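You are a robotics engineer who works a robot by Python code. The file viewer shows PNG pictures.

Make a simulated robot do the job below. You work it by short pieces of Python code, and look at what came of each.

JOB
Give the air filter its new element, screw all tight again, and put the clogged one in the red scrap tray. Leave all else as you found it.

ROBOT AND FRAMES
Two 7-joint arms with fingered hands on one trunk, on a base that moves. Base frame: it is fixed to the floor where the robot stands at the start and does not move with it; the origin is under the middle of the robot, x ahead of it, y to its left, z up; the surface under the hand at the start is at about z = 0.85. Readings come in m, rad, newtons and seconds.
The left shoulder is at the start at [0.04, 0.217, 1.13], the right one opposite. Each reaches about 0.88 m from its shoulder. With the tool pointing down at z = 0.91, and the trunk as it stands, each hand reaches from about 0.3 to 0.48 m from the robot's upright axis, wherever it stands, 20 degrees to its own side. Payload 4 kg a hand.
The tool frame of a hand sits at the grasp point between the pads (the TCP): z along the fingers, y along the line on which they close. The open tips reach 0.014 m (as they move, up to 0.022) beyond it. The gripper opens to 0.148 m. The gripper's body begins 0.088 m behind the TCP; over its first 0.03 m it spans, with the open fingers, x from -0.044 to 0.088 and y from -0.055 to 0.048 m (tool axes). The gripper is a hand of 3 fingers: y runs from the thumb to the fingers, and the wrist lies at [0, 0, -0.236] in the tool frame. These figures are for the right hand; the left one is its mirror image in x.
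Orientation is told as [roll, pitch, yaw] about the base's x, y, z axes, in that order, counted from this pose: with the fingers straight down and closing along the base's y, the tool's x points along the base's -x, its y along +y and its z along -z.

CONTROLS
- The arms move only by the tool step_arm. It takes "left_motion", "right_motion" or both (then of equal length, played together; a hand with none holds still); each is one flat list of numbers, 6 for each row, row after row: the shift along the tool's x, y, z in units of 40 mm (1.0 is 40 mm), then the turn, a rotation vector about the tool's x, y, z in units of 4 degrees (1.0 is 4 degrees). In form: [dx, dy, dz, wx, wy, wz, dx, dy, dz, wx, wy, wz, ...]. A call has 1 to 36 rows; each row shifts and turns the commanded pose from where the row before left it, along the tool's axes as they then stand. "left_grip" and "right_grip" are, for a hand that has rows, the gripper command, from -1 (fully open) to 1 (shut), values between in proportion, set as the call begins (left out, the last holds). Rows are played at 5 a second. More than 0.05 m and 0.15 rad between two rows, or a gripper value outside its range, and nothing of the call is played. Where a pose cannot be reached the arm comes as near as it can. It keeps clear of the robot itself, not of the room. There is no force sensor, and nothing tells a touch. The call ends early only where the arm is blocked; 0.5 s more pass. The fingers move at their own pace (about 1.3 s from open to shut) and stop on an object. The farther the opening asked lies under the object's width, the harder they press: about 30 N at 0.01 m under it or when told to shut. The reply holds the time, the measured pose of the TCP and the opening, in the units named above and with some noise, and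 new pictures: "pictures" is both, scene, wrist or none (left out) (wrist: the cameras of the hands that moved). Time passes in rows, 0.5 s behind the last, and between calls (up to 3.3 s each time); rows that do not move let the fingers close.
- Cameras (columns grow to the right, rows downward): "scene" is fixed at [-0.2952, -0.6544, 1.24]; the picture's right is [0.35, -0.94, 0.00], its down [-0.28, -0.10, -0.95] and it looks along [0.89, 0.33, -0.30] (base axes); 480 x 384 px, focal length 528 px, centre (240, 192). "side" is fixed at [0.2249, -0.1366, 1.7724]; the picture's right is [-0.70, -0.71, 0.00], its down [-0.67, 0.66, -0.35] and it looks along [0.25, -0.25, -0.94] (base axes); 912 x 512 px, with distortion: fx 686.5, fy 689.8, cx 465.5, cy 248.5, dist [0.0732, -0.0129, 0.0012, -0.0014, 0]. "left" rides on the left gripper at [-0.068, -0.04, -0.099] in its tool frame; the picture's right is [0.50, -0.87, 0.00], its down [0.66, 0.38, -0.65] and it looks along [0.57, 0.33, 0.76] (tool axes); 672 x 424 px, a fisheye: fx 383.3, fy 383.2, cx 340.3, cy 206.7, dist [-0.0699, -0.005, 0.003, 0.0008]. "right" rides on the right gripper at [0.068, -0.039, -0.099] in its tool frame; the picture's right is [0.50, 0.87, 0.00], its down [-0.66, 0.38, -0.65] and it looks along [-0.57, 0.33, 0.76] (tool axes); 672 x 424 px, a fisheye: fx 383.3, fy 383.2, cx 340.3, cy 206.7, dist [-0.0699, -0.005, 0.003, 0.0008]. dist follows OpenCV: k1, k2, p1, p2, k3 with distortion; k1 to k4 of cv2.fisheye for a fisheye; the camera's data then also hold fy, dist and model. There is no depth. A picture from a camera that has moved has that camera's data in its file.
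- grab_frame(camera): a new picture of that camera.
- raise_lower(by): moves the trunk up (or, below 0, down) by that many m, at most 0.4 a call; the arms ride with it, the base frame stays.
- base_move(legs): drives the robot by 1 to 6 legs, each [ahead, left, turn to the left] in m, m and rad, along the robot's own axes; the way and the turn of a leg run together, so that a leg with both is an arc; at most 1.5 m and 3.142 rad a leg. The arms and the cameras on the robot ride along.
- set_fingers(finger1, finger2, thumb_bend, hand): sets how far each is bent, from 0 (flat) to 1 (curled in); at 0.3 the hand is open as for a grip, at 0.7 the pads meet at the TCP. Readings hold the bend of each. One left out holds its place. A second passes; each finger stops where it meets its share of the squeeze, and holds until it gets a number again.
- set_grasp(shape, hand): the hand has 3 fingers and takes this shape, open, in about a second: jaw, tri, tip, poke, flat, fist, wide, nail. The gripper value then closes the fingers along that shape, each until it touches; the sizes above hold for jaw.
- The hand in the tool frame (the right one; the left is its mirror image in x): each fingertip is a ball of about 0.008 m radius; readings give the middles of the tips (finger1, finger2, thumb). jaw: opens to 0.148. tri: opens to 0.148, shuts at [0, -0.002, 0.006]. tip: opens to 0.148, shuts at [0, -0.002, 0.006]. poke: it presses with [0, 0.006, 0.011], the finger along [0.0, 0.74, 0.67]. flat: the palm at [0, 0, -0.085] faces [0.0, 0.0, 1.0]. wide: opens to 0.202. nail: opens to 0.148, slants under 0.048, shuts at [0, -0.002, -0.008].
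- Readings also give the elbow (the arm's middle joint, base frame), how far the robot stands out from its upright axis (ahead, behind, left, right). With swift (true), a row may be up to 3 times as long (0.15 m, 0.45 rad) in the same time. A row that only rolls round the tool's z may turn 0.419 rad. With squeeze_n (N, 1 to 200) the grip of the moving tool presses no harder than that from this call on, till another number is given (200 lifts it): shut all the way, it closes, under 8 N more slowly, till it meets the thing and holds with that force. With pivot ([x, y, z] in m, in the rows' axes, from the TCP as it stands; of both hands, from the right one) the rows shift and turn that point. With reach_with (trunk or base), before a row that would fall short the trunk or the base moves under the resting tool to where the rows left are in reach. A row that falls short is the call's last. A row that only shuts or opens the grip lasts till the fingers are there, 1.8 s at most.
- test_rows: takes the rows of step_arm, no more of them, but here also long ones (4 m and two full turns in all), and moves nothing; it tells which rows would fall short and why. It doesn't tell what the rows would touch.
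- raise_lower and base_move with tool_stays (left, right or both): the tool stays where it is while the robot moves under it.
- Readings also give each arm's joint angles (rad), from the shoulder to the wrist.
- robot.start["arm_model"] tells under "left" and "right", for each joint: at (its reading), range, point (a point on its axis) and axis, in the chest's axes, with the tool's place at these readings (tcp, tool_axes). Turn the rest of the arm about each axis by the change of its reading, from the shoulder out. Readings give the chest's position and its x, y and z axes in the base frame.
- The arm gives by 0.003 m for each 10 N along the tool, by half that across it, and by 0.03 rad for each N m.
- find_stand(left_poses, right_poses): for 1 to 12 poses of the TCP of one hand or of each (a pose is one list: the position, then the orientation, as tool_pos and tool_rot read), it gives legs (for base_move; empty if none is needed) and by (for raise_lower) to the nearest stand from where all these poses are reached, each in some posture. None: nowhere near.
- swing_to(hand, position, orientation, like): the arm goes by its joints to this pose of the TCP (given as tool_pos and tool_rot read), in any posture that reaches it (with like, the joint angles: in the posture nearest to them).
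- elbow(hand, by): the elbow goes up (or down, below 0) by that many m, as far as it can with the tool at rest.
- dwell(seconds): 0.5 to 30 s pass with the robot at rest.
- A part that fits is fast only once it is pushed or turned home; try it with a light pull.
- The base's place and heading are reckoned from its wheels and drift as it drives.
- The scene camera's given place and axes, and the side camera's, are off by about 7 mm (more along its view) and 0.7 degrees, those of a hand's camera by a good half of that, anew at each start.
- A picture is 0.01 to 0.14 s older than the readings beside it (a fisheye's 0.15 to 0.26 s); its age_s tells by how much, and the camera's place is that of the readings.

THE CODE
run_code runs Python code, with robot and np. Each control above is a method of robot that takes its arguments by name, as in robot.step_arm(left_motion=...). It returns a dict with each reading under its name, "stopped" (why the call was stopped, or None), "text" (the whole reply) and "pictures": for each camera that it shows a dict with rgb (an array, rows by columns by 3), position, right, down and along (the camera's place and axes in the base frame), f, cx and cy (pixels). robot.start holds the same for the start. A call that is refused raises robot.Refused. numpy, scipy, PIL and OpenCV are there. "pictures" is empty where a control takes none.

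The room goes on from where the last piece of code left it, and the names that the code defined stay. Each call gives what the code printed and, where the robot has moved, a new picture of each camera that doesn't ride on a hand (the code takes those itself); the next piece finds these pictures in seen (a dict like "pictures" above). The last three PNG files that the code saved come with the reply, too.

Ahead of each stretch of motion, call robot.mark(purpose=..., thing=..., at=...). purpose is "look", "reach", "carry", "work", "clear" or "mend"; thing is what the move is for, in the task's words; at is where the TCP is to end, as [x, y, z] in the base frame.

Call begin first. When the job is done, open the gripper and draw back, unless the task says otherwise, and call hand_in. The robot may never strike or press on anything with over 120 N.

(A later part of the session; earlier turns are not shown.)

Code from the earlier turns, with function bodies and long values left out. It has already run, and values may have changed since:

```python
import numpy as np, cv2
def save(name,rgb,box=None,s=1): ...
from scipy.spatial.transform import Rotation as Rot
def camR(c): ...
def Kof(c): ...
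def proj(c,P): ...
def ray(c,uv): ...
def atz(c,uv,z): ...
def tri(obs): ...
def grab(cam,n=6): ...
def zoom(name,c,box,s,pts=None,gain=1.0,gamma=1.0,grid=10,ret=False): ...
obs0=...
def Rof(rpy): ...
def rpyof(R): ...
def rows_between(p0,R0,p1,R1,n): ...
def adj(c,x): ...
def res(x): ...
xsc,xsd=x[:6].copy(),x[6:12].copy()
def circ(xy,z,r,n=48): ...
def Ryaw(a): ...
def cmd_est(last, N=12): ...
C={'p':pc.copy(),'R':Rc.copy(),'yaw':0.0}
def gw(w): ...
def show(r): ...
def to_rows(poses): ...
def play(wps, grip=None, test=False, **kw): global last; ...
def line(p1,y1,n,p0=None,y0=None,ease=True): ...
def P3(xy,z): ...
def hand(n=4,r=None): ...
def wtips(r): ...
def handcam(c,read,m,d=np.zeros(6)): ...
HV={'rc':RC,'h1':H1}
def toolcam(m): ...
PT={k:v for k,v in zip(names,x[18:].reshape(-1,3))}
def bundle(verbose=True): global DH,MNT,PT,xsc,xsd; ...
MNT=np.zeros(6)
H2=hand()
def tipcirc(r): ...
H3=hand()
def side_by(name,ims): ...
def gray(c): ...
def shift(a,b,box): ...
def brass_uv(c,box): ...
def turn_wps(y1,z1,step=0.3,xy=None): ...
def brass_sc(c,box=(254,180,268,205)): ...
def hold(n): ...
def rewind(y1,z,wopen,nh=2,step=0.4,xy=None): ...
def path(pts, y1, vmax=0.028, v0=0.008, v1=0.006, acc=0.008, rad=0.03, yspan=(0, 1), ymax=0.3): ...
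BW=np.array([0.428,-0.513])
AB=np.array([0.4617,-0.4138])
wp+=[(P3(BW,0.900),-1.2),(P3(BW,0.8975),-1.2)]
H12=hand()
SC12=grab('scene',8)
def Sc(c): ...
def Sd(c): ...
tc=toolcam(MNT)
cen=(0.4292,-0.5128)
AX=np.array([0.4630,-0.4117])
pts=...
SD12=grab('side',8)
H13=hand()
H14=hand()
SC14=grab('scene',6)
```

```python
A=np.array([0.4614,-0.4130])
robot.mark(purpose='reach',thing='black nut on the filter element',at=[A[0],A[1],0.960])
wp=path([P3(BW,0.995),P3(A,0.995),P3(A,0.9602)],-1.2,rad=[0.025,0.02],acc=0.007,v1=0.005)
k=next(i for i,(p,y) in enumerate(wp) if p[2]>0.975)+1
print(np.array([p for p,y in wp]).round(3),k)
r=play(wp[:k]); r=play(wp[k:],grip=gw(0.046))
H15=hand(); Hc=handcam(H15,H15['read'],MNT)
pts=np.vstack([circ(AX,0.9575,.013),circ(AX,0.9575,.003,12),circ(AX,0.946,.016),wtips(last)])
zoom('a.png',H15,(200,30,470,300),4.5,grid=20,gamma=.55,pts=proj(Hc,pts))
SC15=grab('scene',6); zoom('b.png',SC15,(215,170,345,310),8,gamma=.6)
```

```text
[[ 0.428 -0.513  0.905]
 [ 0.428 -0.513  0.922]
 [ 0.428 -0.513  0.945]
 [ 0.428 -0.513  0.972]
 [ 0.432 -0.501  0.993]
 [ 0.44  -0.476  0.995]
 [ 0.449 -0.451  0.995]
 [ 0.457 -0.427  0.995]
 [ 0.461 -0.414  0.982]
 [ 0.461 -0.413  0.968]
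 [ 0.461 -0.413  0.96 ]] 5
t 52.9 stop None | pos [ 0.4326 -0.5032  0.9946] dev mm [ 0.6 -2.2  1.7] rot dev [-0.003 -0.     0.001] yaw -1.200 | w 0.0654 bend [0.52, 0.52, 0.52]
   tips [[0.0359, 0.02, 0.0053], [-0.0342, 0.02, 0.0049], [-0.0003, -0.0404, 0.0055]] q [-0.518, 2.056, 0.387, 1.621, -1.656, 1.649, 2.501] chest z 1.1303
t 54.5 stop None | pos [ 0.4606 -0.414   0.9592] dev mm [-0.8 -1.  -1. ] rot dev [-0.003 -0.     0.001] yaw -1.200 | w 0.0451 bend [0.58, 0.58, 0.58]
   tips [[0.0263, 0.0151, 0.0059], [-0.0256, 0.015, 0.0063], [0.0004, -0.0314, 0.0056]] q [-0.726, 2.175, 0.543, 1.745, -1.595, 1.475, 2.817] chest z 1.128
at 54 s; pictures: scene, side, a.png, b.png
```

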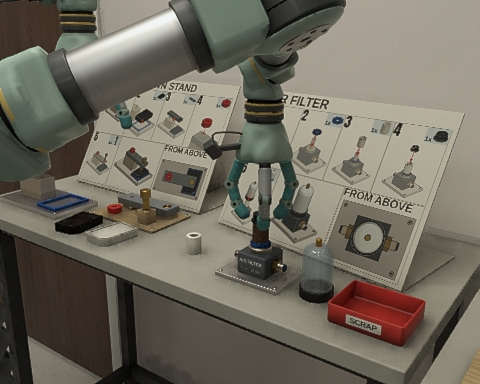

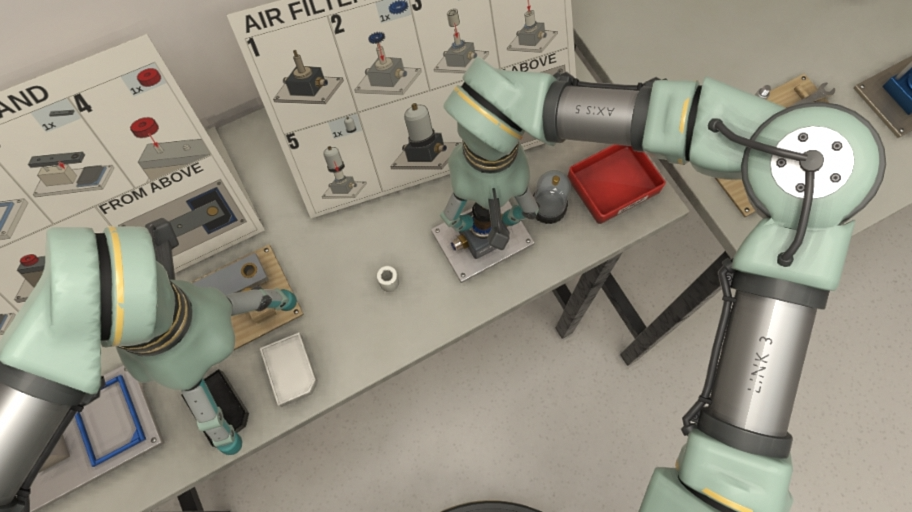

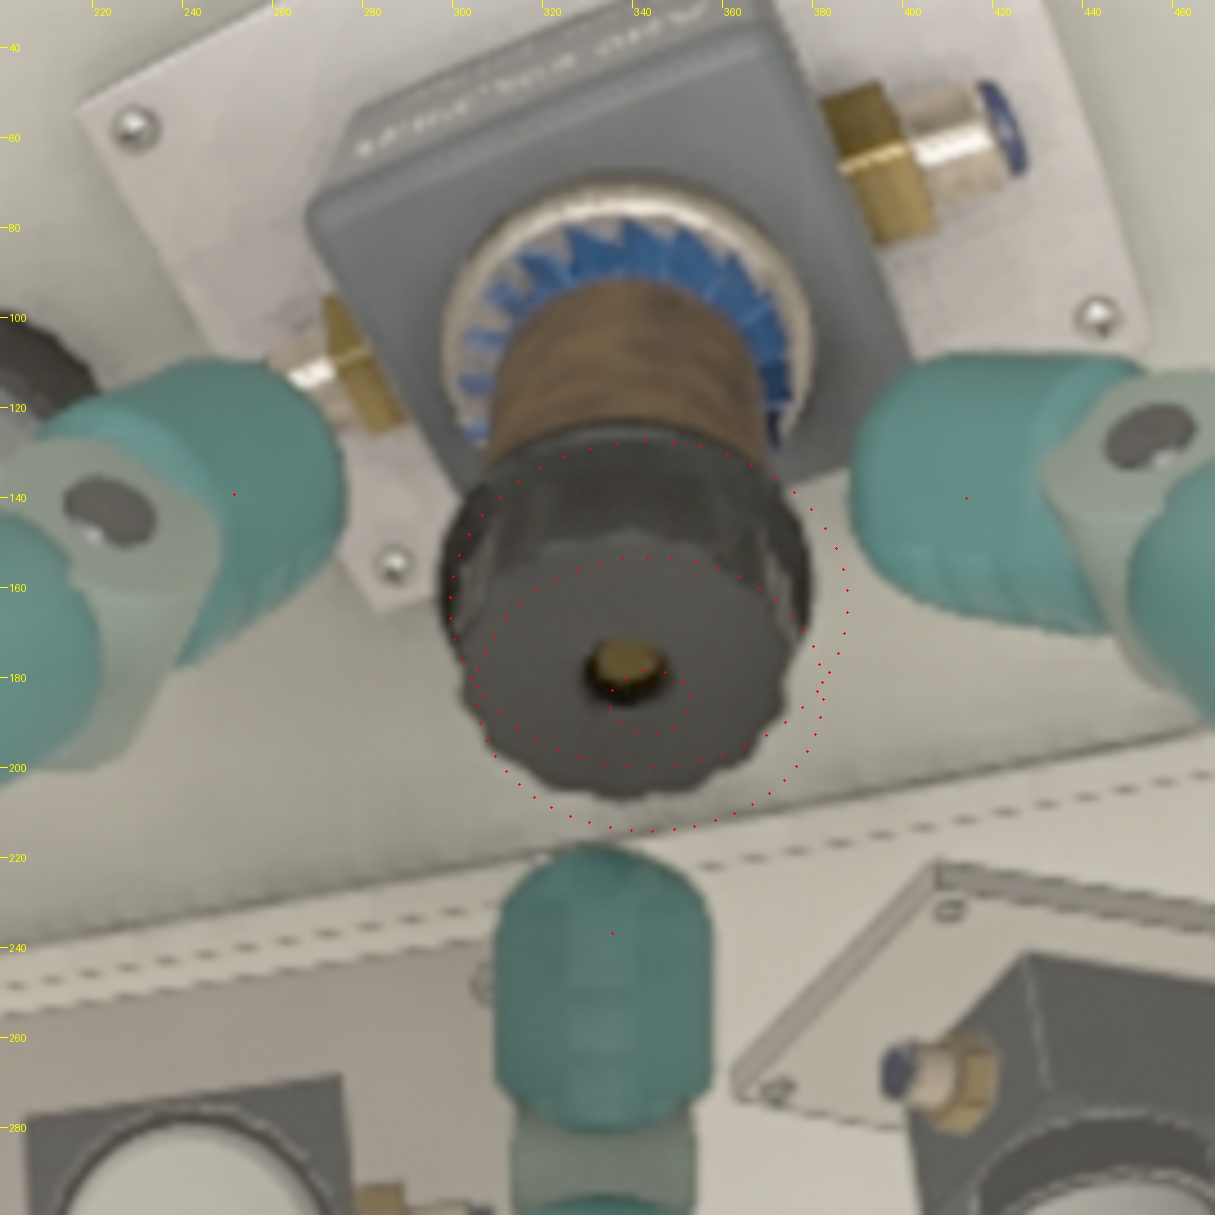

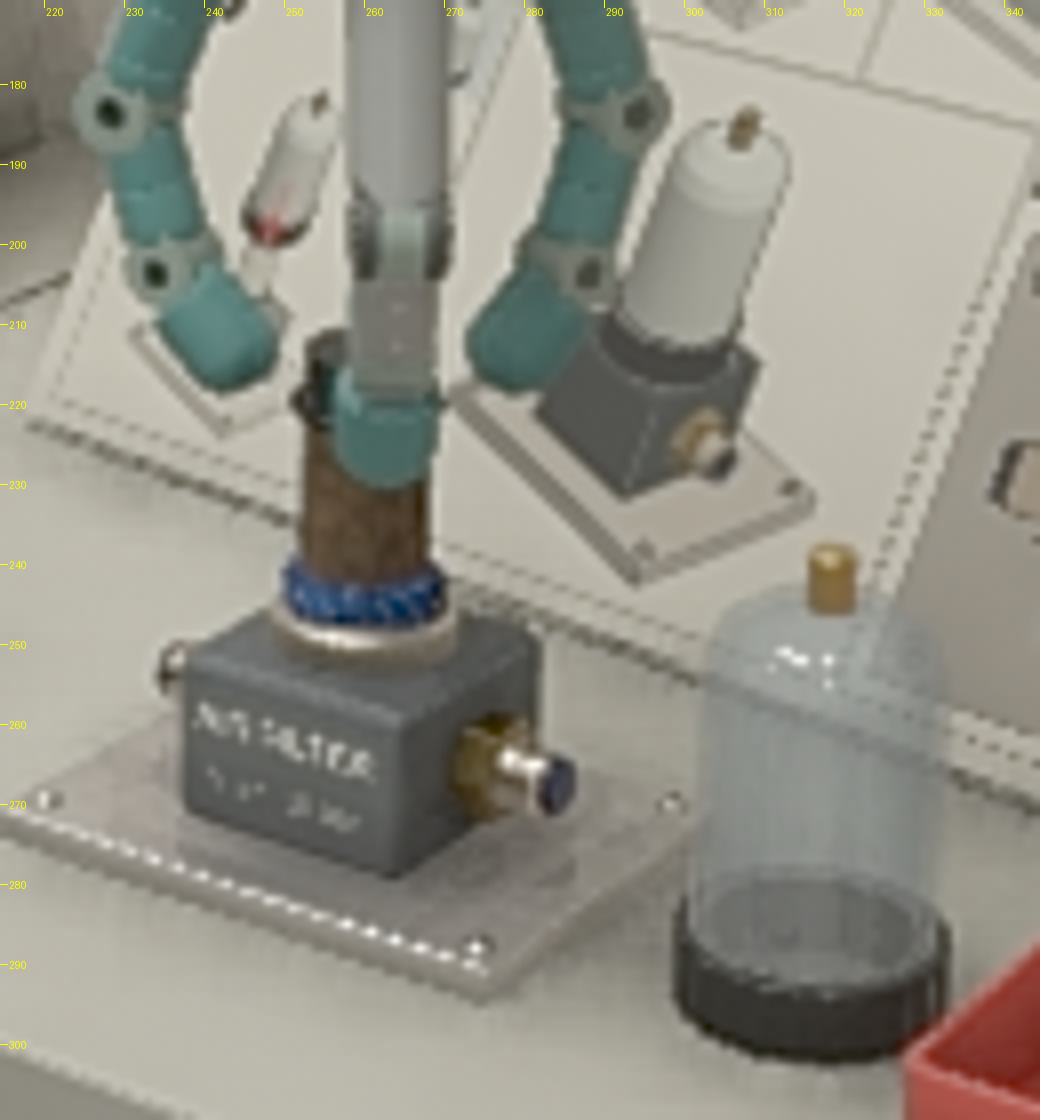

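```python
HV['h15']=H15; HV['h14']=H14; HV['h2']=H2; HV['h3']=H3
obs0['FR']['h15']=(229.5,58.2); obs0['BL']['h15']=(443.5,99.5); obs0['BR']['h15']=(287.3,154.8)
obs0['nut']=dict(h15=(338.6,178.6),sd=(483.4,206.3),sc=(260.2,212.1))
obs0['FR']['h14']=(432.5,23.8); obs0['BR']['h14']=(476.0,175.5)
obs0['FR']['h2']=(215.7,71.2); obs0['new']['h2']=(597.0,39.3); obs0['FR']['h3']=(217.7,70.0); obs0['new']['h3']=(599.7,39.2)
bundle()
def intool(key,P):
    rd=HV[key]['read']; d=DH[key]; Rm=Rot.from_rotvec(d[3:]).as_matrix()@Rof(rd['right_tool_rot']); p=np.array(rd['right_tool_pos'])+d[:3]
    return (np.array(P)-p).round(4),(Rm.T@(np.array(P)-p)).round(4)
print(intool('h15',PT['nut']))
```

```text
cost 42.3910693995098
[[ 0.0016 -0.0005  0.0037 -0.0087  0.0001 -0.0021]
 [ 0.0009 -0.0061 -0.0049 -0.0012  0.0033  0.0005]
 [ 0.0019  0.0016 -0.0035  0.0003  0.0012  0.0009]
 [-0.0003 -0.0002 -0.     -0.0002  0.0011  0.0001]
 [-0.0003 -0.0004 -0.0007 -0.0013 -0.0006 -0.0001]
 [ 0.0011  0.0002  0.0018  0.     -0.0002 -0.0001]
 [-0.0001  0.0005 -0.0008 -0.      0.0005  0.0004]
 [-0.0006 -0.0001  0.0005 -0.      0.0003  0.0003]
 [ 0.0004  0.0006 -0.0002  0.0005 -0.0003 -0.0003]]
brass [ 0.4625 -0.4124  0.9874] {'sc': [0.2, -0.1], 'sd': [0.1, -0.4], 'rc': [-0.3, 0.3], 'h1': [0.0, -0.4]}
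new [ 0.5062 -0.2725  0.8818] {'sc': [0.3, 0.3], 'sd': [0.1, -0.3], 'rc': [0.2, -0.1], 'h2': [0.2, -0.1], 'h3': [0.0, 0.0]}
FL [ 0.4403 -0.3517  0.8571] {'sc': [-0.1, 0.0], 'sd': [-0.1, -0.2], 'rc': [0.1, -0.1]}
FR [ 0.4118 -0.4531  0.8571] {'sc': [-0.1, -0.3], 'sd': [-0.2, -0.1], 'rc': [0.1, -0.2], 'h1': [0.3, 0.3], 'h15': [-0.4, -0.7], 'h14': [-0.0, 0.3], 'h2': [-0.2, 0.0], 'h3': [0.2, -0.1]}
BR [ 0.4847 -0.4735  0.8572] {'sc': [0.0, 0.2], 'sd': [-0.3, -0.0], 'rc': [0.1, -0.1], 'h1': [-0.2, 0.1], 'h15': [0.1, 0.8], 'h14': [0.1, -0.6]}
BL [ 0.5126 -0.3718  0.8571] {'sd': [0.1, 0.3], 'rc': [-0.1, -0.0], 'h1': [-0.4, 0.2], 'h15': [0.4, -0.0]}
postL [ 0.6557 -0.2577  0.8517] {'sc': [0.3, -0.1], 'sd': [-0.1, 0.2]}
postTL [ 0.7899 -0.3191  1.1141] {'sc': [0.1, -0.1], 'sd': [-0.0, 0.1]}
tabc [ 0.282  -0.6557  0.848 ] {'sc': [0.2, -0.1], 'sd': [-0.1, 0.2]}
nut [ 0.4619 -0.4118  0.9582] {'h15': [0.1, 0.3], 'sd': [0.5, 0.7], 'sc': [-0.1, 0.4]}
plate centre [ 0.4623 -0.4125  0.8571]
[array([-0.6, -1.9]), array([-4.7,  2.3]), array([6. , 1.8])]
(array([ 0.0003,  0.002 , -0.0028]), array([0.0018, 0.001 , 0.0028]))
at 54 s; pictures: none, as the robot has not moved
```

```python
A=np.array([0.4617,-0.4114])
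r=play([(P3(A,0.9606),-1.2)]*4,grip=1.0); tipcirc(r)
H16=hand()
robot.mark(purpose='work',thing='black nut (unscrew)',at=[A[0],A[1],0.962])
ys=-1.2+np.cumsum([.07,.13,.2,.3,.3,.3,.3,.3,.3,.3,.25])
r=play([(P3(A,0.9606+0.0008*(i+1)/len(ys)),y) for i,y in enumerate(ys)]); tipcirc(r)
H17=hand()
side_by('a.png',[zoom('',h,(250,50,420,290),4,gamma=.55,ret=True,grid=20) for h in(H16,H17)])
SC17=grab('scene',8)
side_by('b.png',[zoom('',s,(230,190,290,260),11,gamma=.6,ret=True) for s in(SC12,SC17)])
```

```text
t 55.8 stop None | pos [ 0.4621 -0.411   0.9603] dev mm [ 0.4  0.4 -0.3] rot dev [-0.002  0.     0.001] yaw -1.200 | w 0.0208 bend [0.65, 0.64, 0.65]
   tips [[0.016, 0.0093, 0.0053], [-0.0173, 0.0096, 0.0061], [0.0001, -0.0174, 0.0065]] q [-0.728, 2.18, 0.546, 1.747, -1.592, 1.473, 2.824] chest z 1.128
   tip circle centre (tool mm) [-0.7  1.2] r 18.6 world [ 0.4635 -0.4113  0.9543]
t 58.6 stop None | pos [ 0.4628 -0.4108  0.9624] dev mm [1.1 0.6 1. ] rot dev [-0.005  0.005  0.004] yaw 1.550 | w 0.0207 bend [0.65, 0.65, 0.65]
   tips [[0.0167, 0.0078, 0.0062], [-0.0147, 0.0088, 0.0052], [0.0001, -0.017, 0.0057]] q [-0.724, 2.196, 0.531, 1.74, -1.576, 1.464, 0.07] chest z 1.1298
   tip circle centre (tool mm) [0.8 0.5] r 17.5 world [ 0.4622 -0.4116  0.9567]
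at 59 s; pictures: scene, side, a.png, b.png
```

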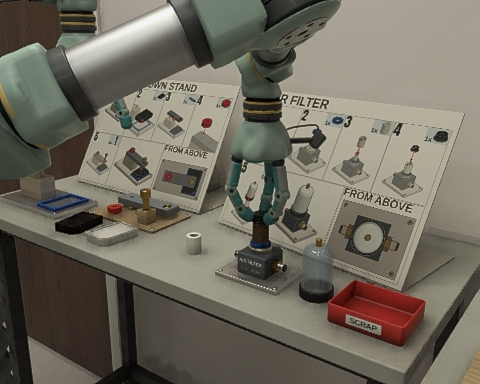

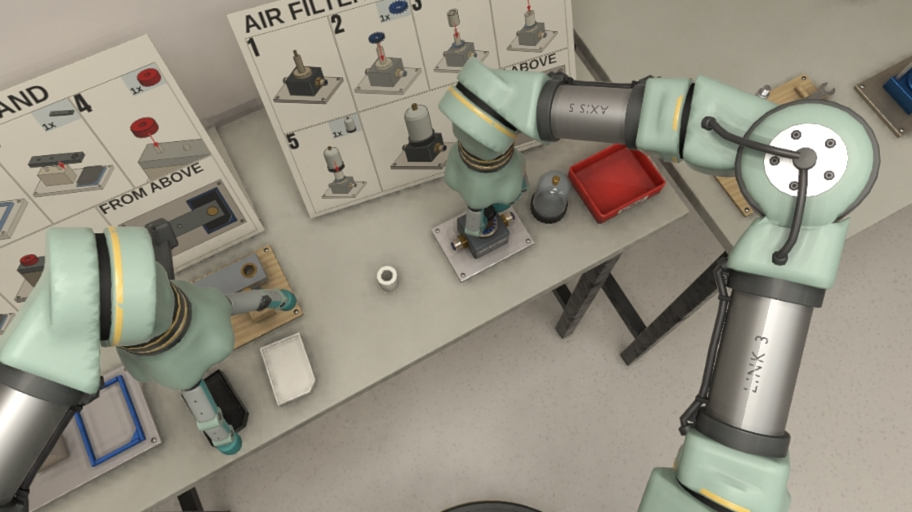

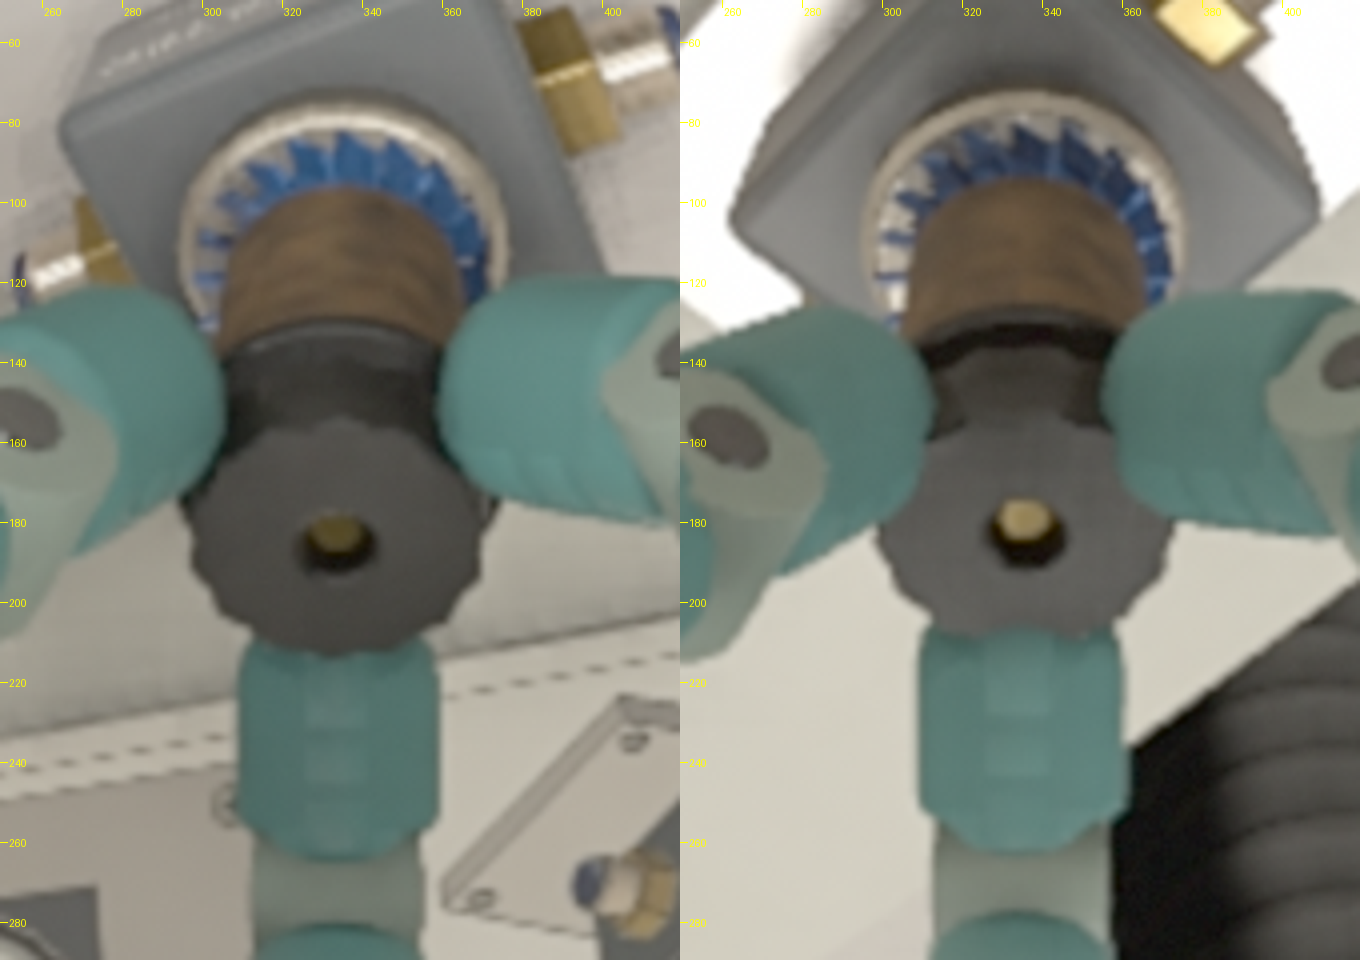

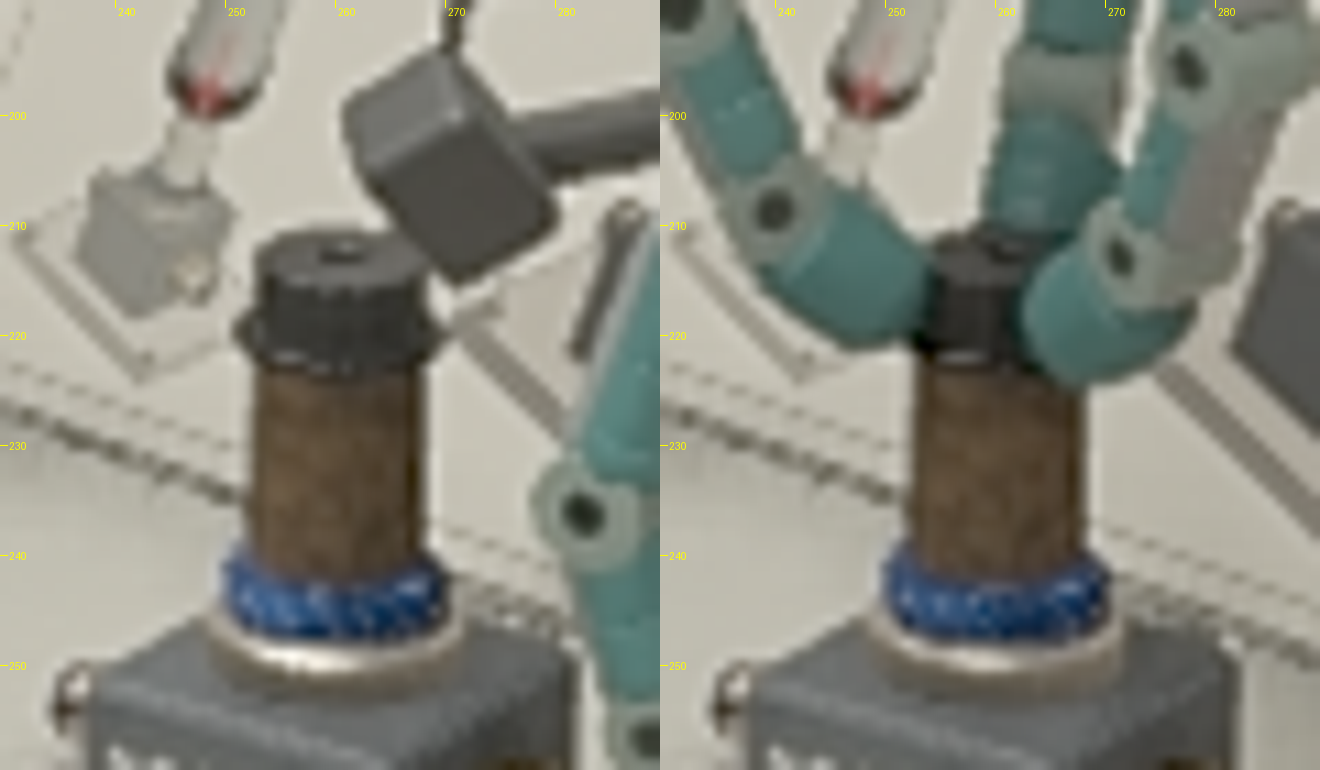

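```python
r=play(turn_wps(4.3,0.9620)); tipcirc(r)
H18=hand(); SC18=grab('scene',8)
side_by('a.png',[zoom('',h,(250,50,420,290),4,gamma=.55,ret=True,grid=20) for h in(H17,H18)])
side_by('b.png',[zoom('',s,(230,190,290,260),11,gamma=.6,ret=True) for s in(SC12,SC18)])
```

```text
t 61.3 stop None | pos [ 0.4615 -0.4135  0.9616] dev mm [-0.2 -2.1 -0.4] rot dev [-0.001 -0.004  0.002] yaw 4.300 | w 0.021 bend [0.65, 0.66, 0.65]
   tips [[0.0154, 0.008, 0.0045], [-0.0147, 0.0088, 0.0052], [0.0001, -0.017, 0.0057]] q [-0.717, 2.185, 0.532, 1.749, -1.581, 1.459, -2.677] chest z 1.1285
   tip circle centre (tool mm) [0.1 0.2] r 17.2 world [ 0.4617 -0.4134  0.9565]
at 61 s; pictures: scene, side, a.png, b.png
```

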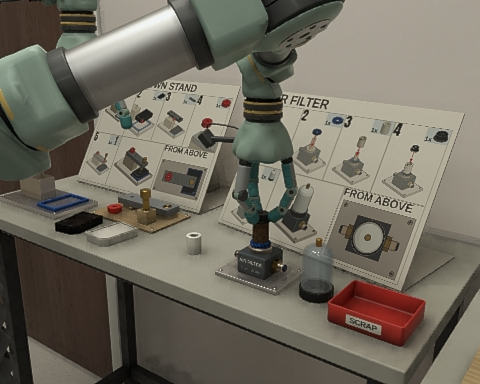

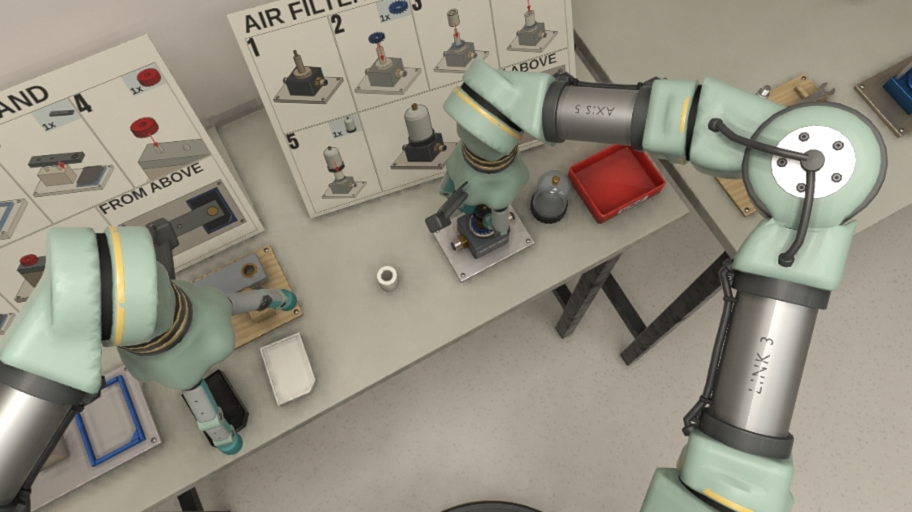

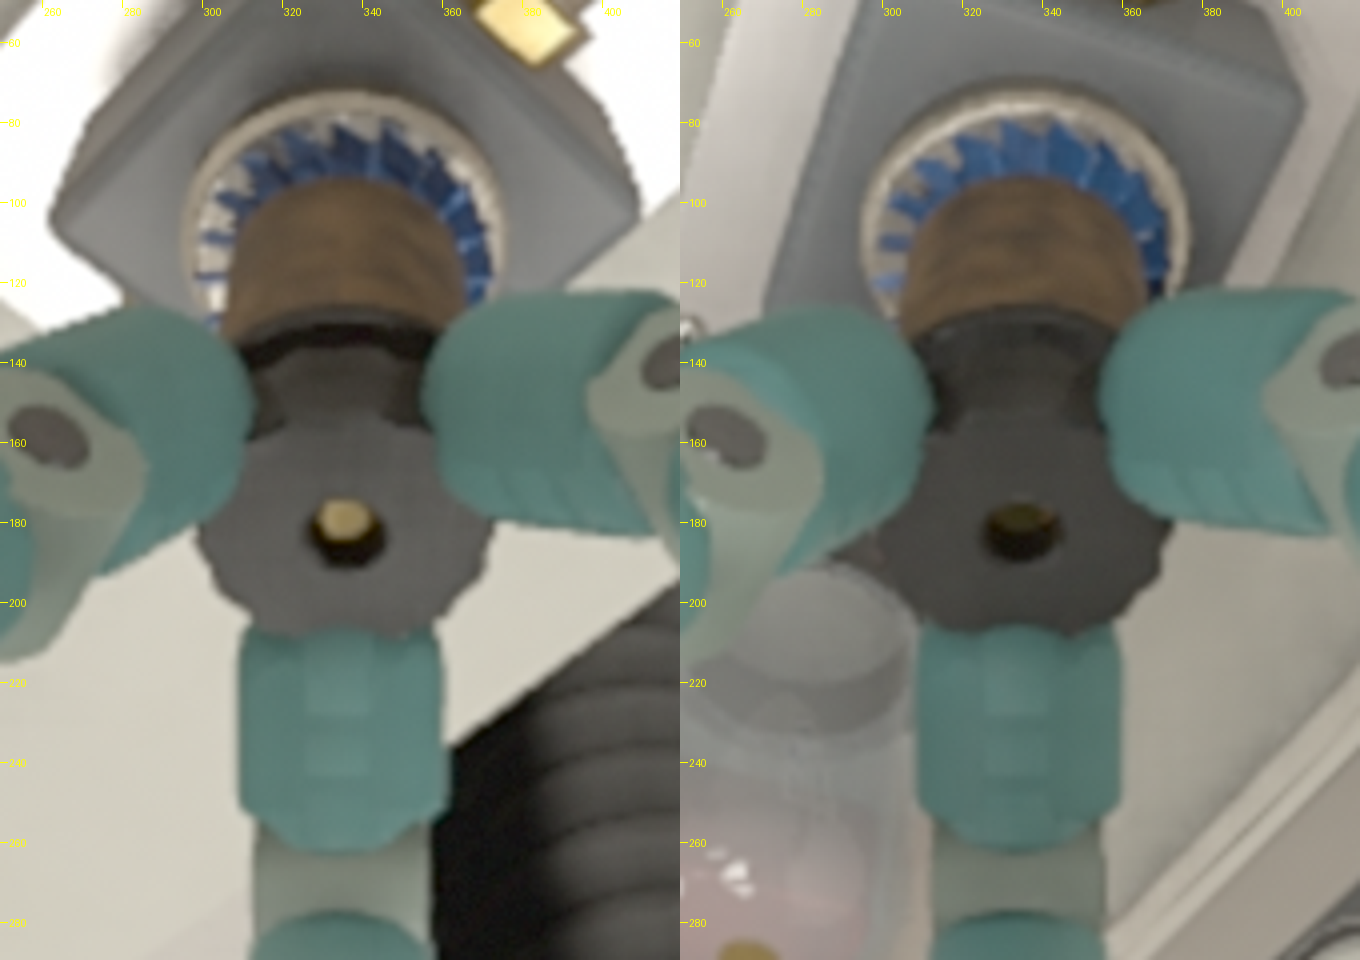

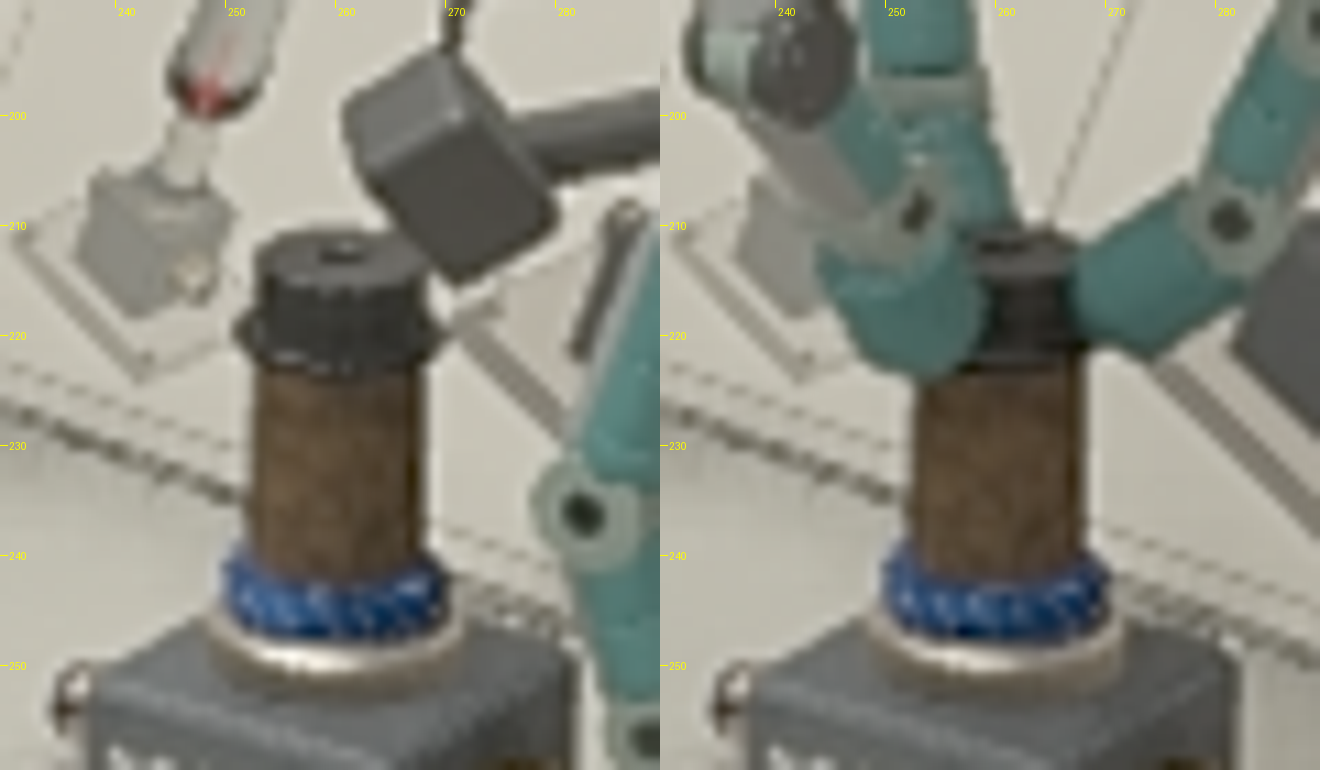

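```python
A=np.array([0.4616,-0.4117])
r=rewind(-1.2,0.9610,0.044,xy=A)
H19=hand()
r=play(hold(1),grip=1.0); tipcirc(r)
r=play(turn_wps(4.3,0.9610+0.001+0.002)); tipcirc(r)
H20=hand(); SC20=grab('scene',8)
side_by('a.png',[zoom('',h,(250,50,420,290),4,gamma=.55,ret=True,grid=20) for h in(H19,H20)])
side_by('b.png',[zoom('',s,(230,190,290,260),11,gamma=.6,ret=True) for s in(SC18,SC20)])
```

```text
t 65.1 stop None | pos [ 0.4626 -0.4116  0.9628] dev mm [1.  0.1 1.8] rot dev [0.003 0.001 0.005] yaw -1.200 | w 0.0443 bend [0.58, 0.58, 0.58]
   tips [[0.0248, 0.0148, 0.0055], [-0.0258, 0.0147, 0.0048], [-0.0002, -0.0296, 0.0058]] q [-0.731, 2.178, 0.553, 1.738, -1.59, 1.48, 2.812] chest z 1.129
t 66.5 stop None | pos [ 0.4621 -0.4114  0.9618] dev mm [0.5 0.3 0.8] rot dev [0.003 0.    0.009] yaw -1.200 | w 0.0228 bend [0.66, 0.65, 0.64]
   tips [[0.0145, 0.009, 0.0052], [-0.0154, 0.0101, 0.0046], [-0.0004, -0.0182, 0.0047]] q [-0.731, 2.178, 0.553, 1.74, -1.59, 1.478, 2.812] chest z 1.129
   tip circle centre (tool mm) [-0.8 -0.3] r 17.9 world [ 0.4621 -0.4122  0.957 ]
t 71.0 stop None | pos [ 0.4639 -0.4108  0.9624] dev mm [ 2.3  0.9 -1.6] rot dev [-0.001 -0.004  0.011] yaw 4.300 | w 0.0228 bend [0.66, 0.65, 0.63]
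   tips [[0.0145, 0.009, 0.0052], [-0.0162, 0.0097, 0.0053], [-0.0004, -0.0182, 0.0047]] q [-0.717, 2.183, 0.539, 1.749, -1.587, 1.466, -2.684] chest z 1.1291
   tip circle centre (tool mm) [-1.1 -0.2] r 18.1 world [ 0.4634 -0.4117  0.9573]
at 71 s; pictures: scene, side, a.png, b.png
```

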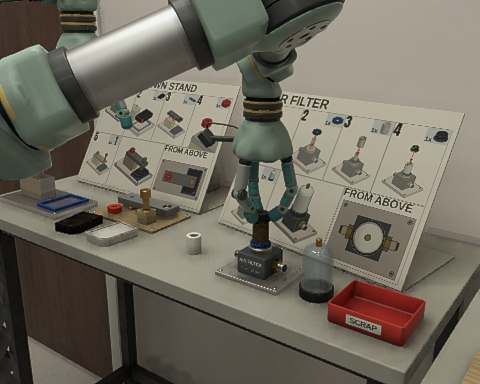

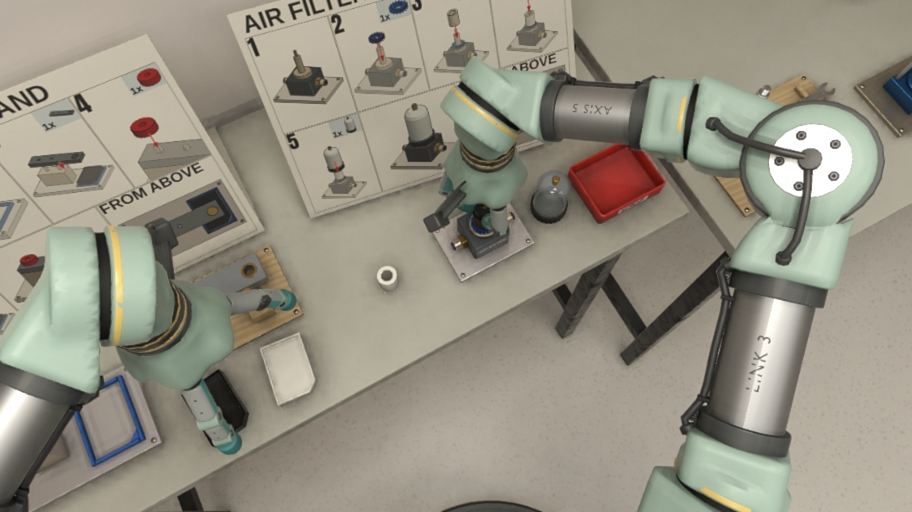

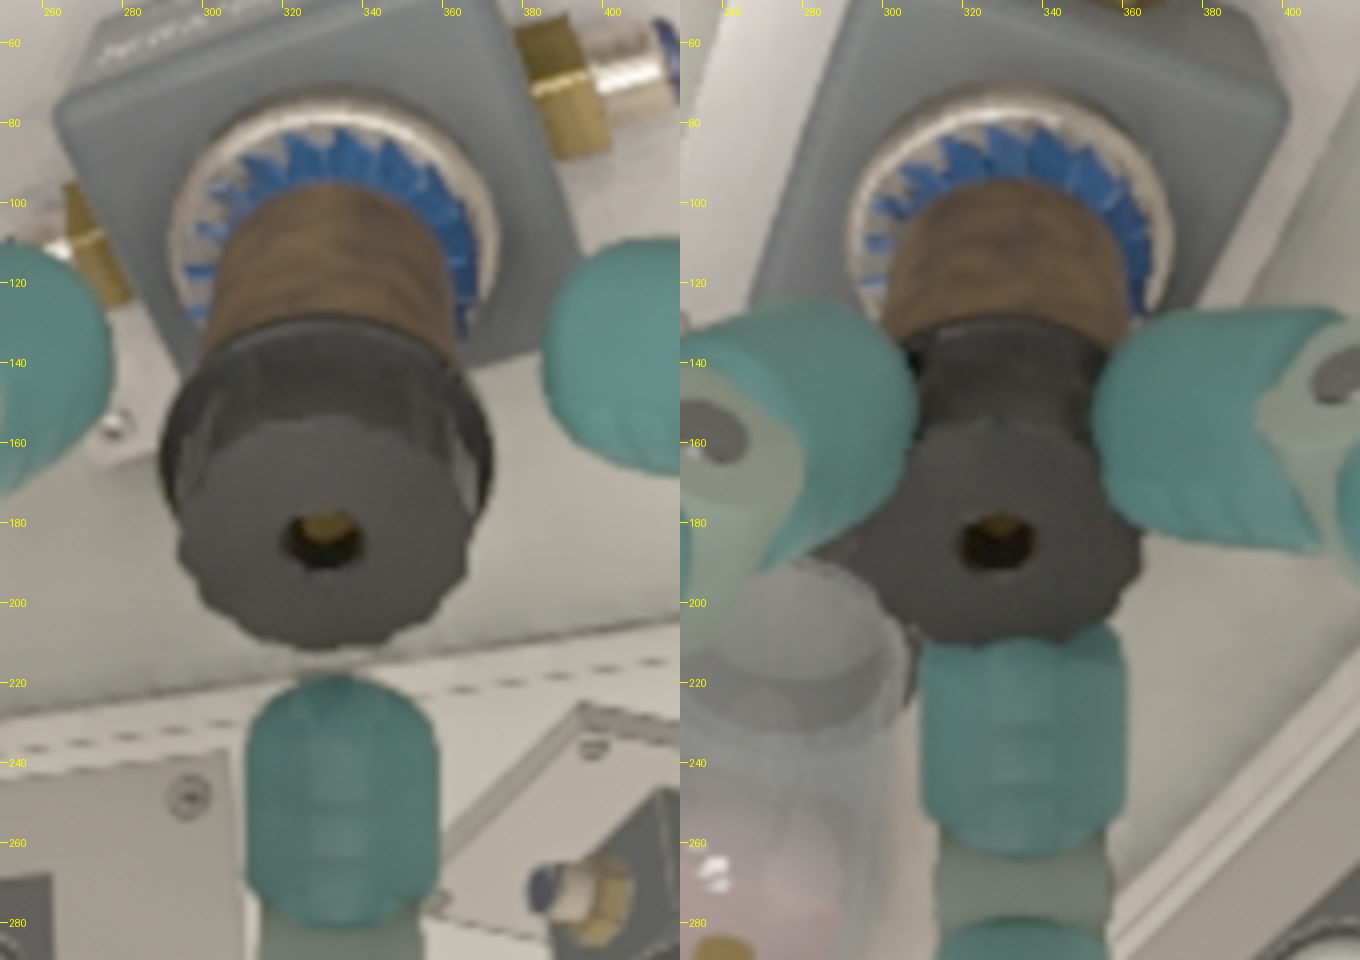

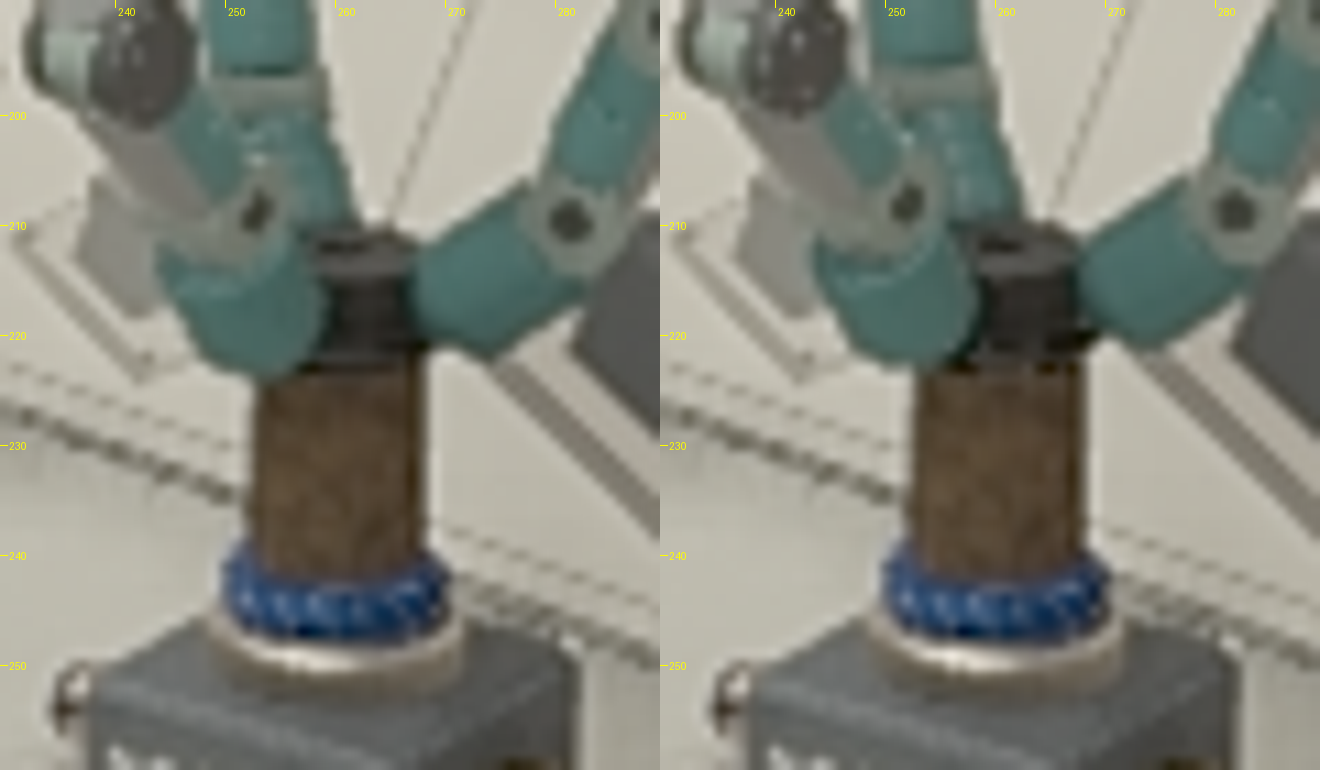

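```python
A=np.array([0.4612,-0.4123])
r=rewind(-1.2,0.9614,0.044,xy=A)
H21=hand()
r=play(hold(1),grip=1.0); tipcirc(r)
r=play(turn_wps(4.3,0.9614+0.001+0.0025)); tipcirc(r)
H22=hand(); SC22=grab('scene',8)
side_by('a.png',[zoom('',h,(250,50,420,290),4,gamma=.55,ret=True,grid=20) for h in(H21,H22)])
side_by('b.png',[zoom('',s,(230,190,290,260),11,gamma=.6,ret=True) for s in(SC20,SC22)])
```

```text
t 74.9 stop None | pos [ 0.463  -0.4126  0.9643] dev mm [ 1.8 -0.3  2.9] rot dev [ 0.005 -0.001 -0.   ] yaw -1.200 | w 0.0459 bend [0.58, 0.58, 0.58]
   tips [[0.0261, 0.0139, 0.0042], [-0.0257, 0.0147, 0.0057], [-0.0002, -0.0304, 0.0048]] q [-0.717, 2.187, 0.532, 1.737, -1.576, 1.468, 2.812] chest z 1.1292
t 76.7 stop None | pos [ 0.4628 -0.4136  0.963 ] dev mm [ 1.6 -1.3  1.6] rot dev [0.004 0.001 0.005] yaw -1.200 | w 0.0243 bend [0.65, 0.65, 0.64]
   tips [[0.0167, 0.0086, 0.0045], [-0.0153, 0.0092, 0.0051], [0.0003, -0.0179, 0.0044]] q [-0.719, 2.185, 0.532, 1.738, -1.576, 1.468, 2.81] chest z 1.1292
   tip circle centre (tool mm) [0.5 0.3] r 18.2 world [ 0.4629 -0.413   0.9583]
t 81.3 stop None | pos [ 0.4606 -0.4131  0.9655] dev mm [-0.6 -0.8  0.6] rot dev [-0.002  0.004  0.006] yaw 4.300 | w 0.0237 bend [0.65, 0.66, 0.64]
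   tips [[0.0159, 0.0088, 0.0049], [-0.0153, 0.0092, 0.0051], [0.0008, -0.0171, 0.0053]] q [-0.71, 2.194, 0.524, 1.744, -1.571, 1.468, -2.69] chest z 1.1291
   tip circle centre (tool mm) [0.2 0.6] r 17.7 world [ 0.4612 -0.4132  0.9604]
at 81 s; pictures: scene, side, a.png, b.png
```

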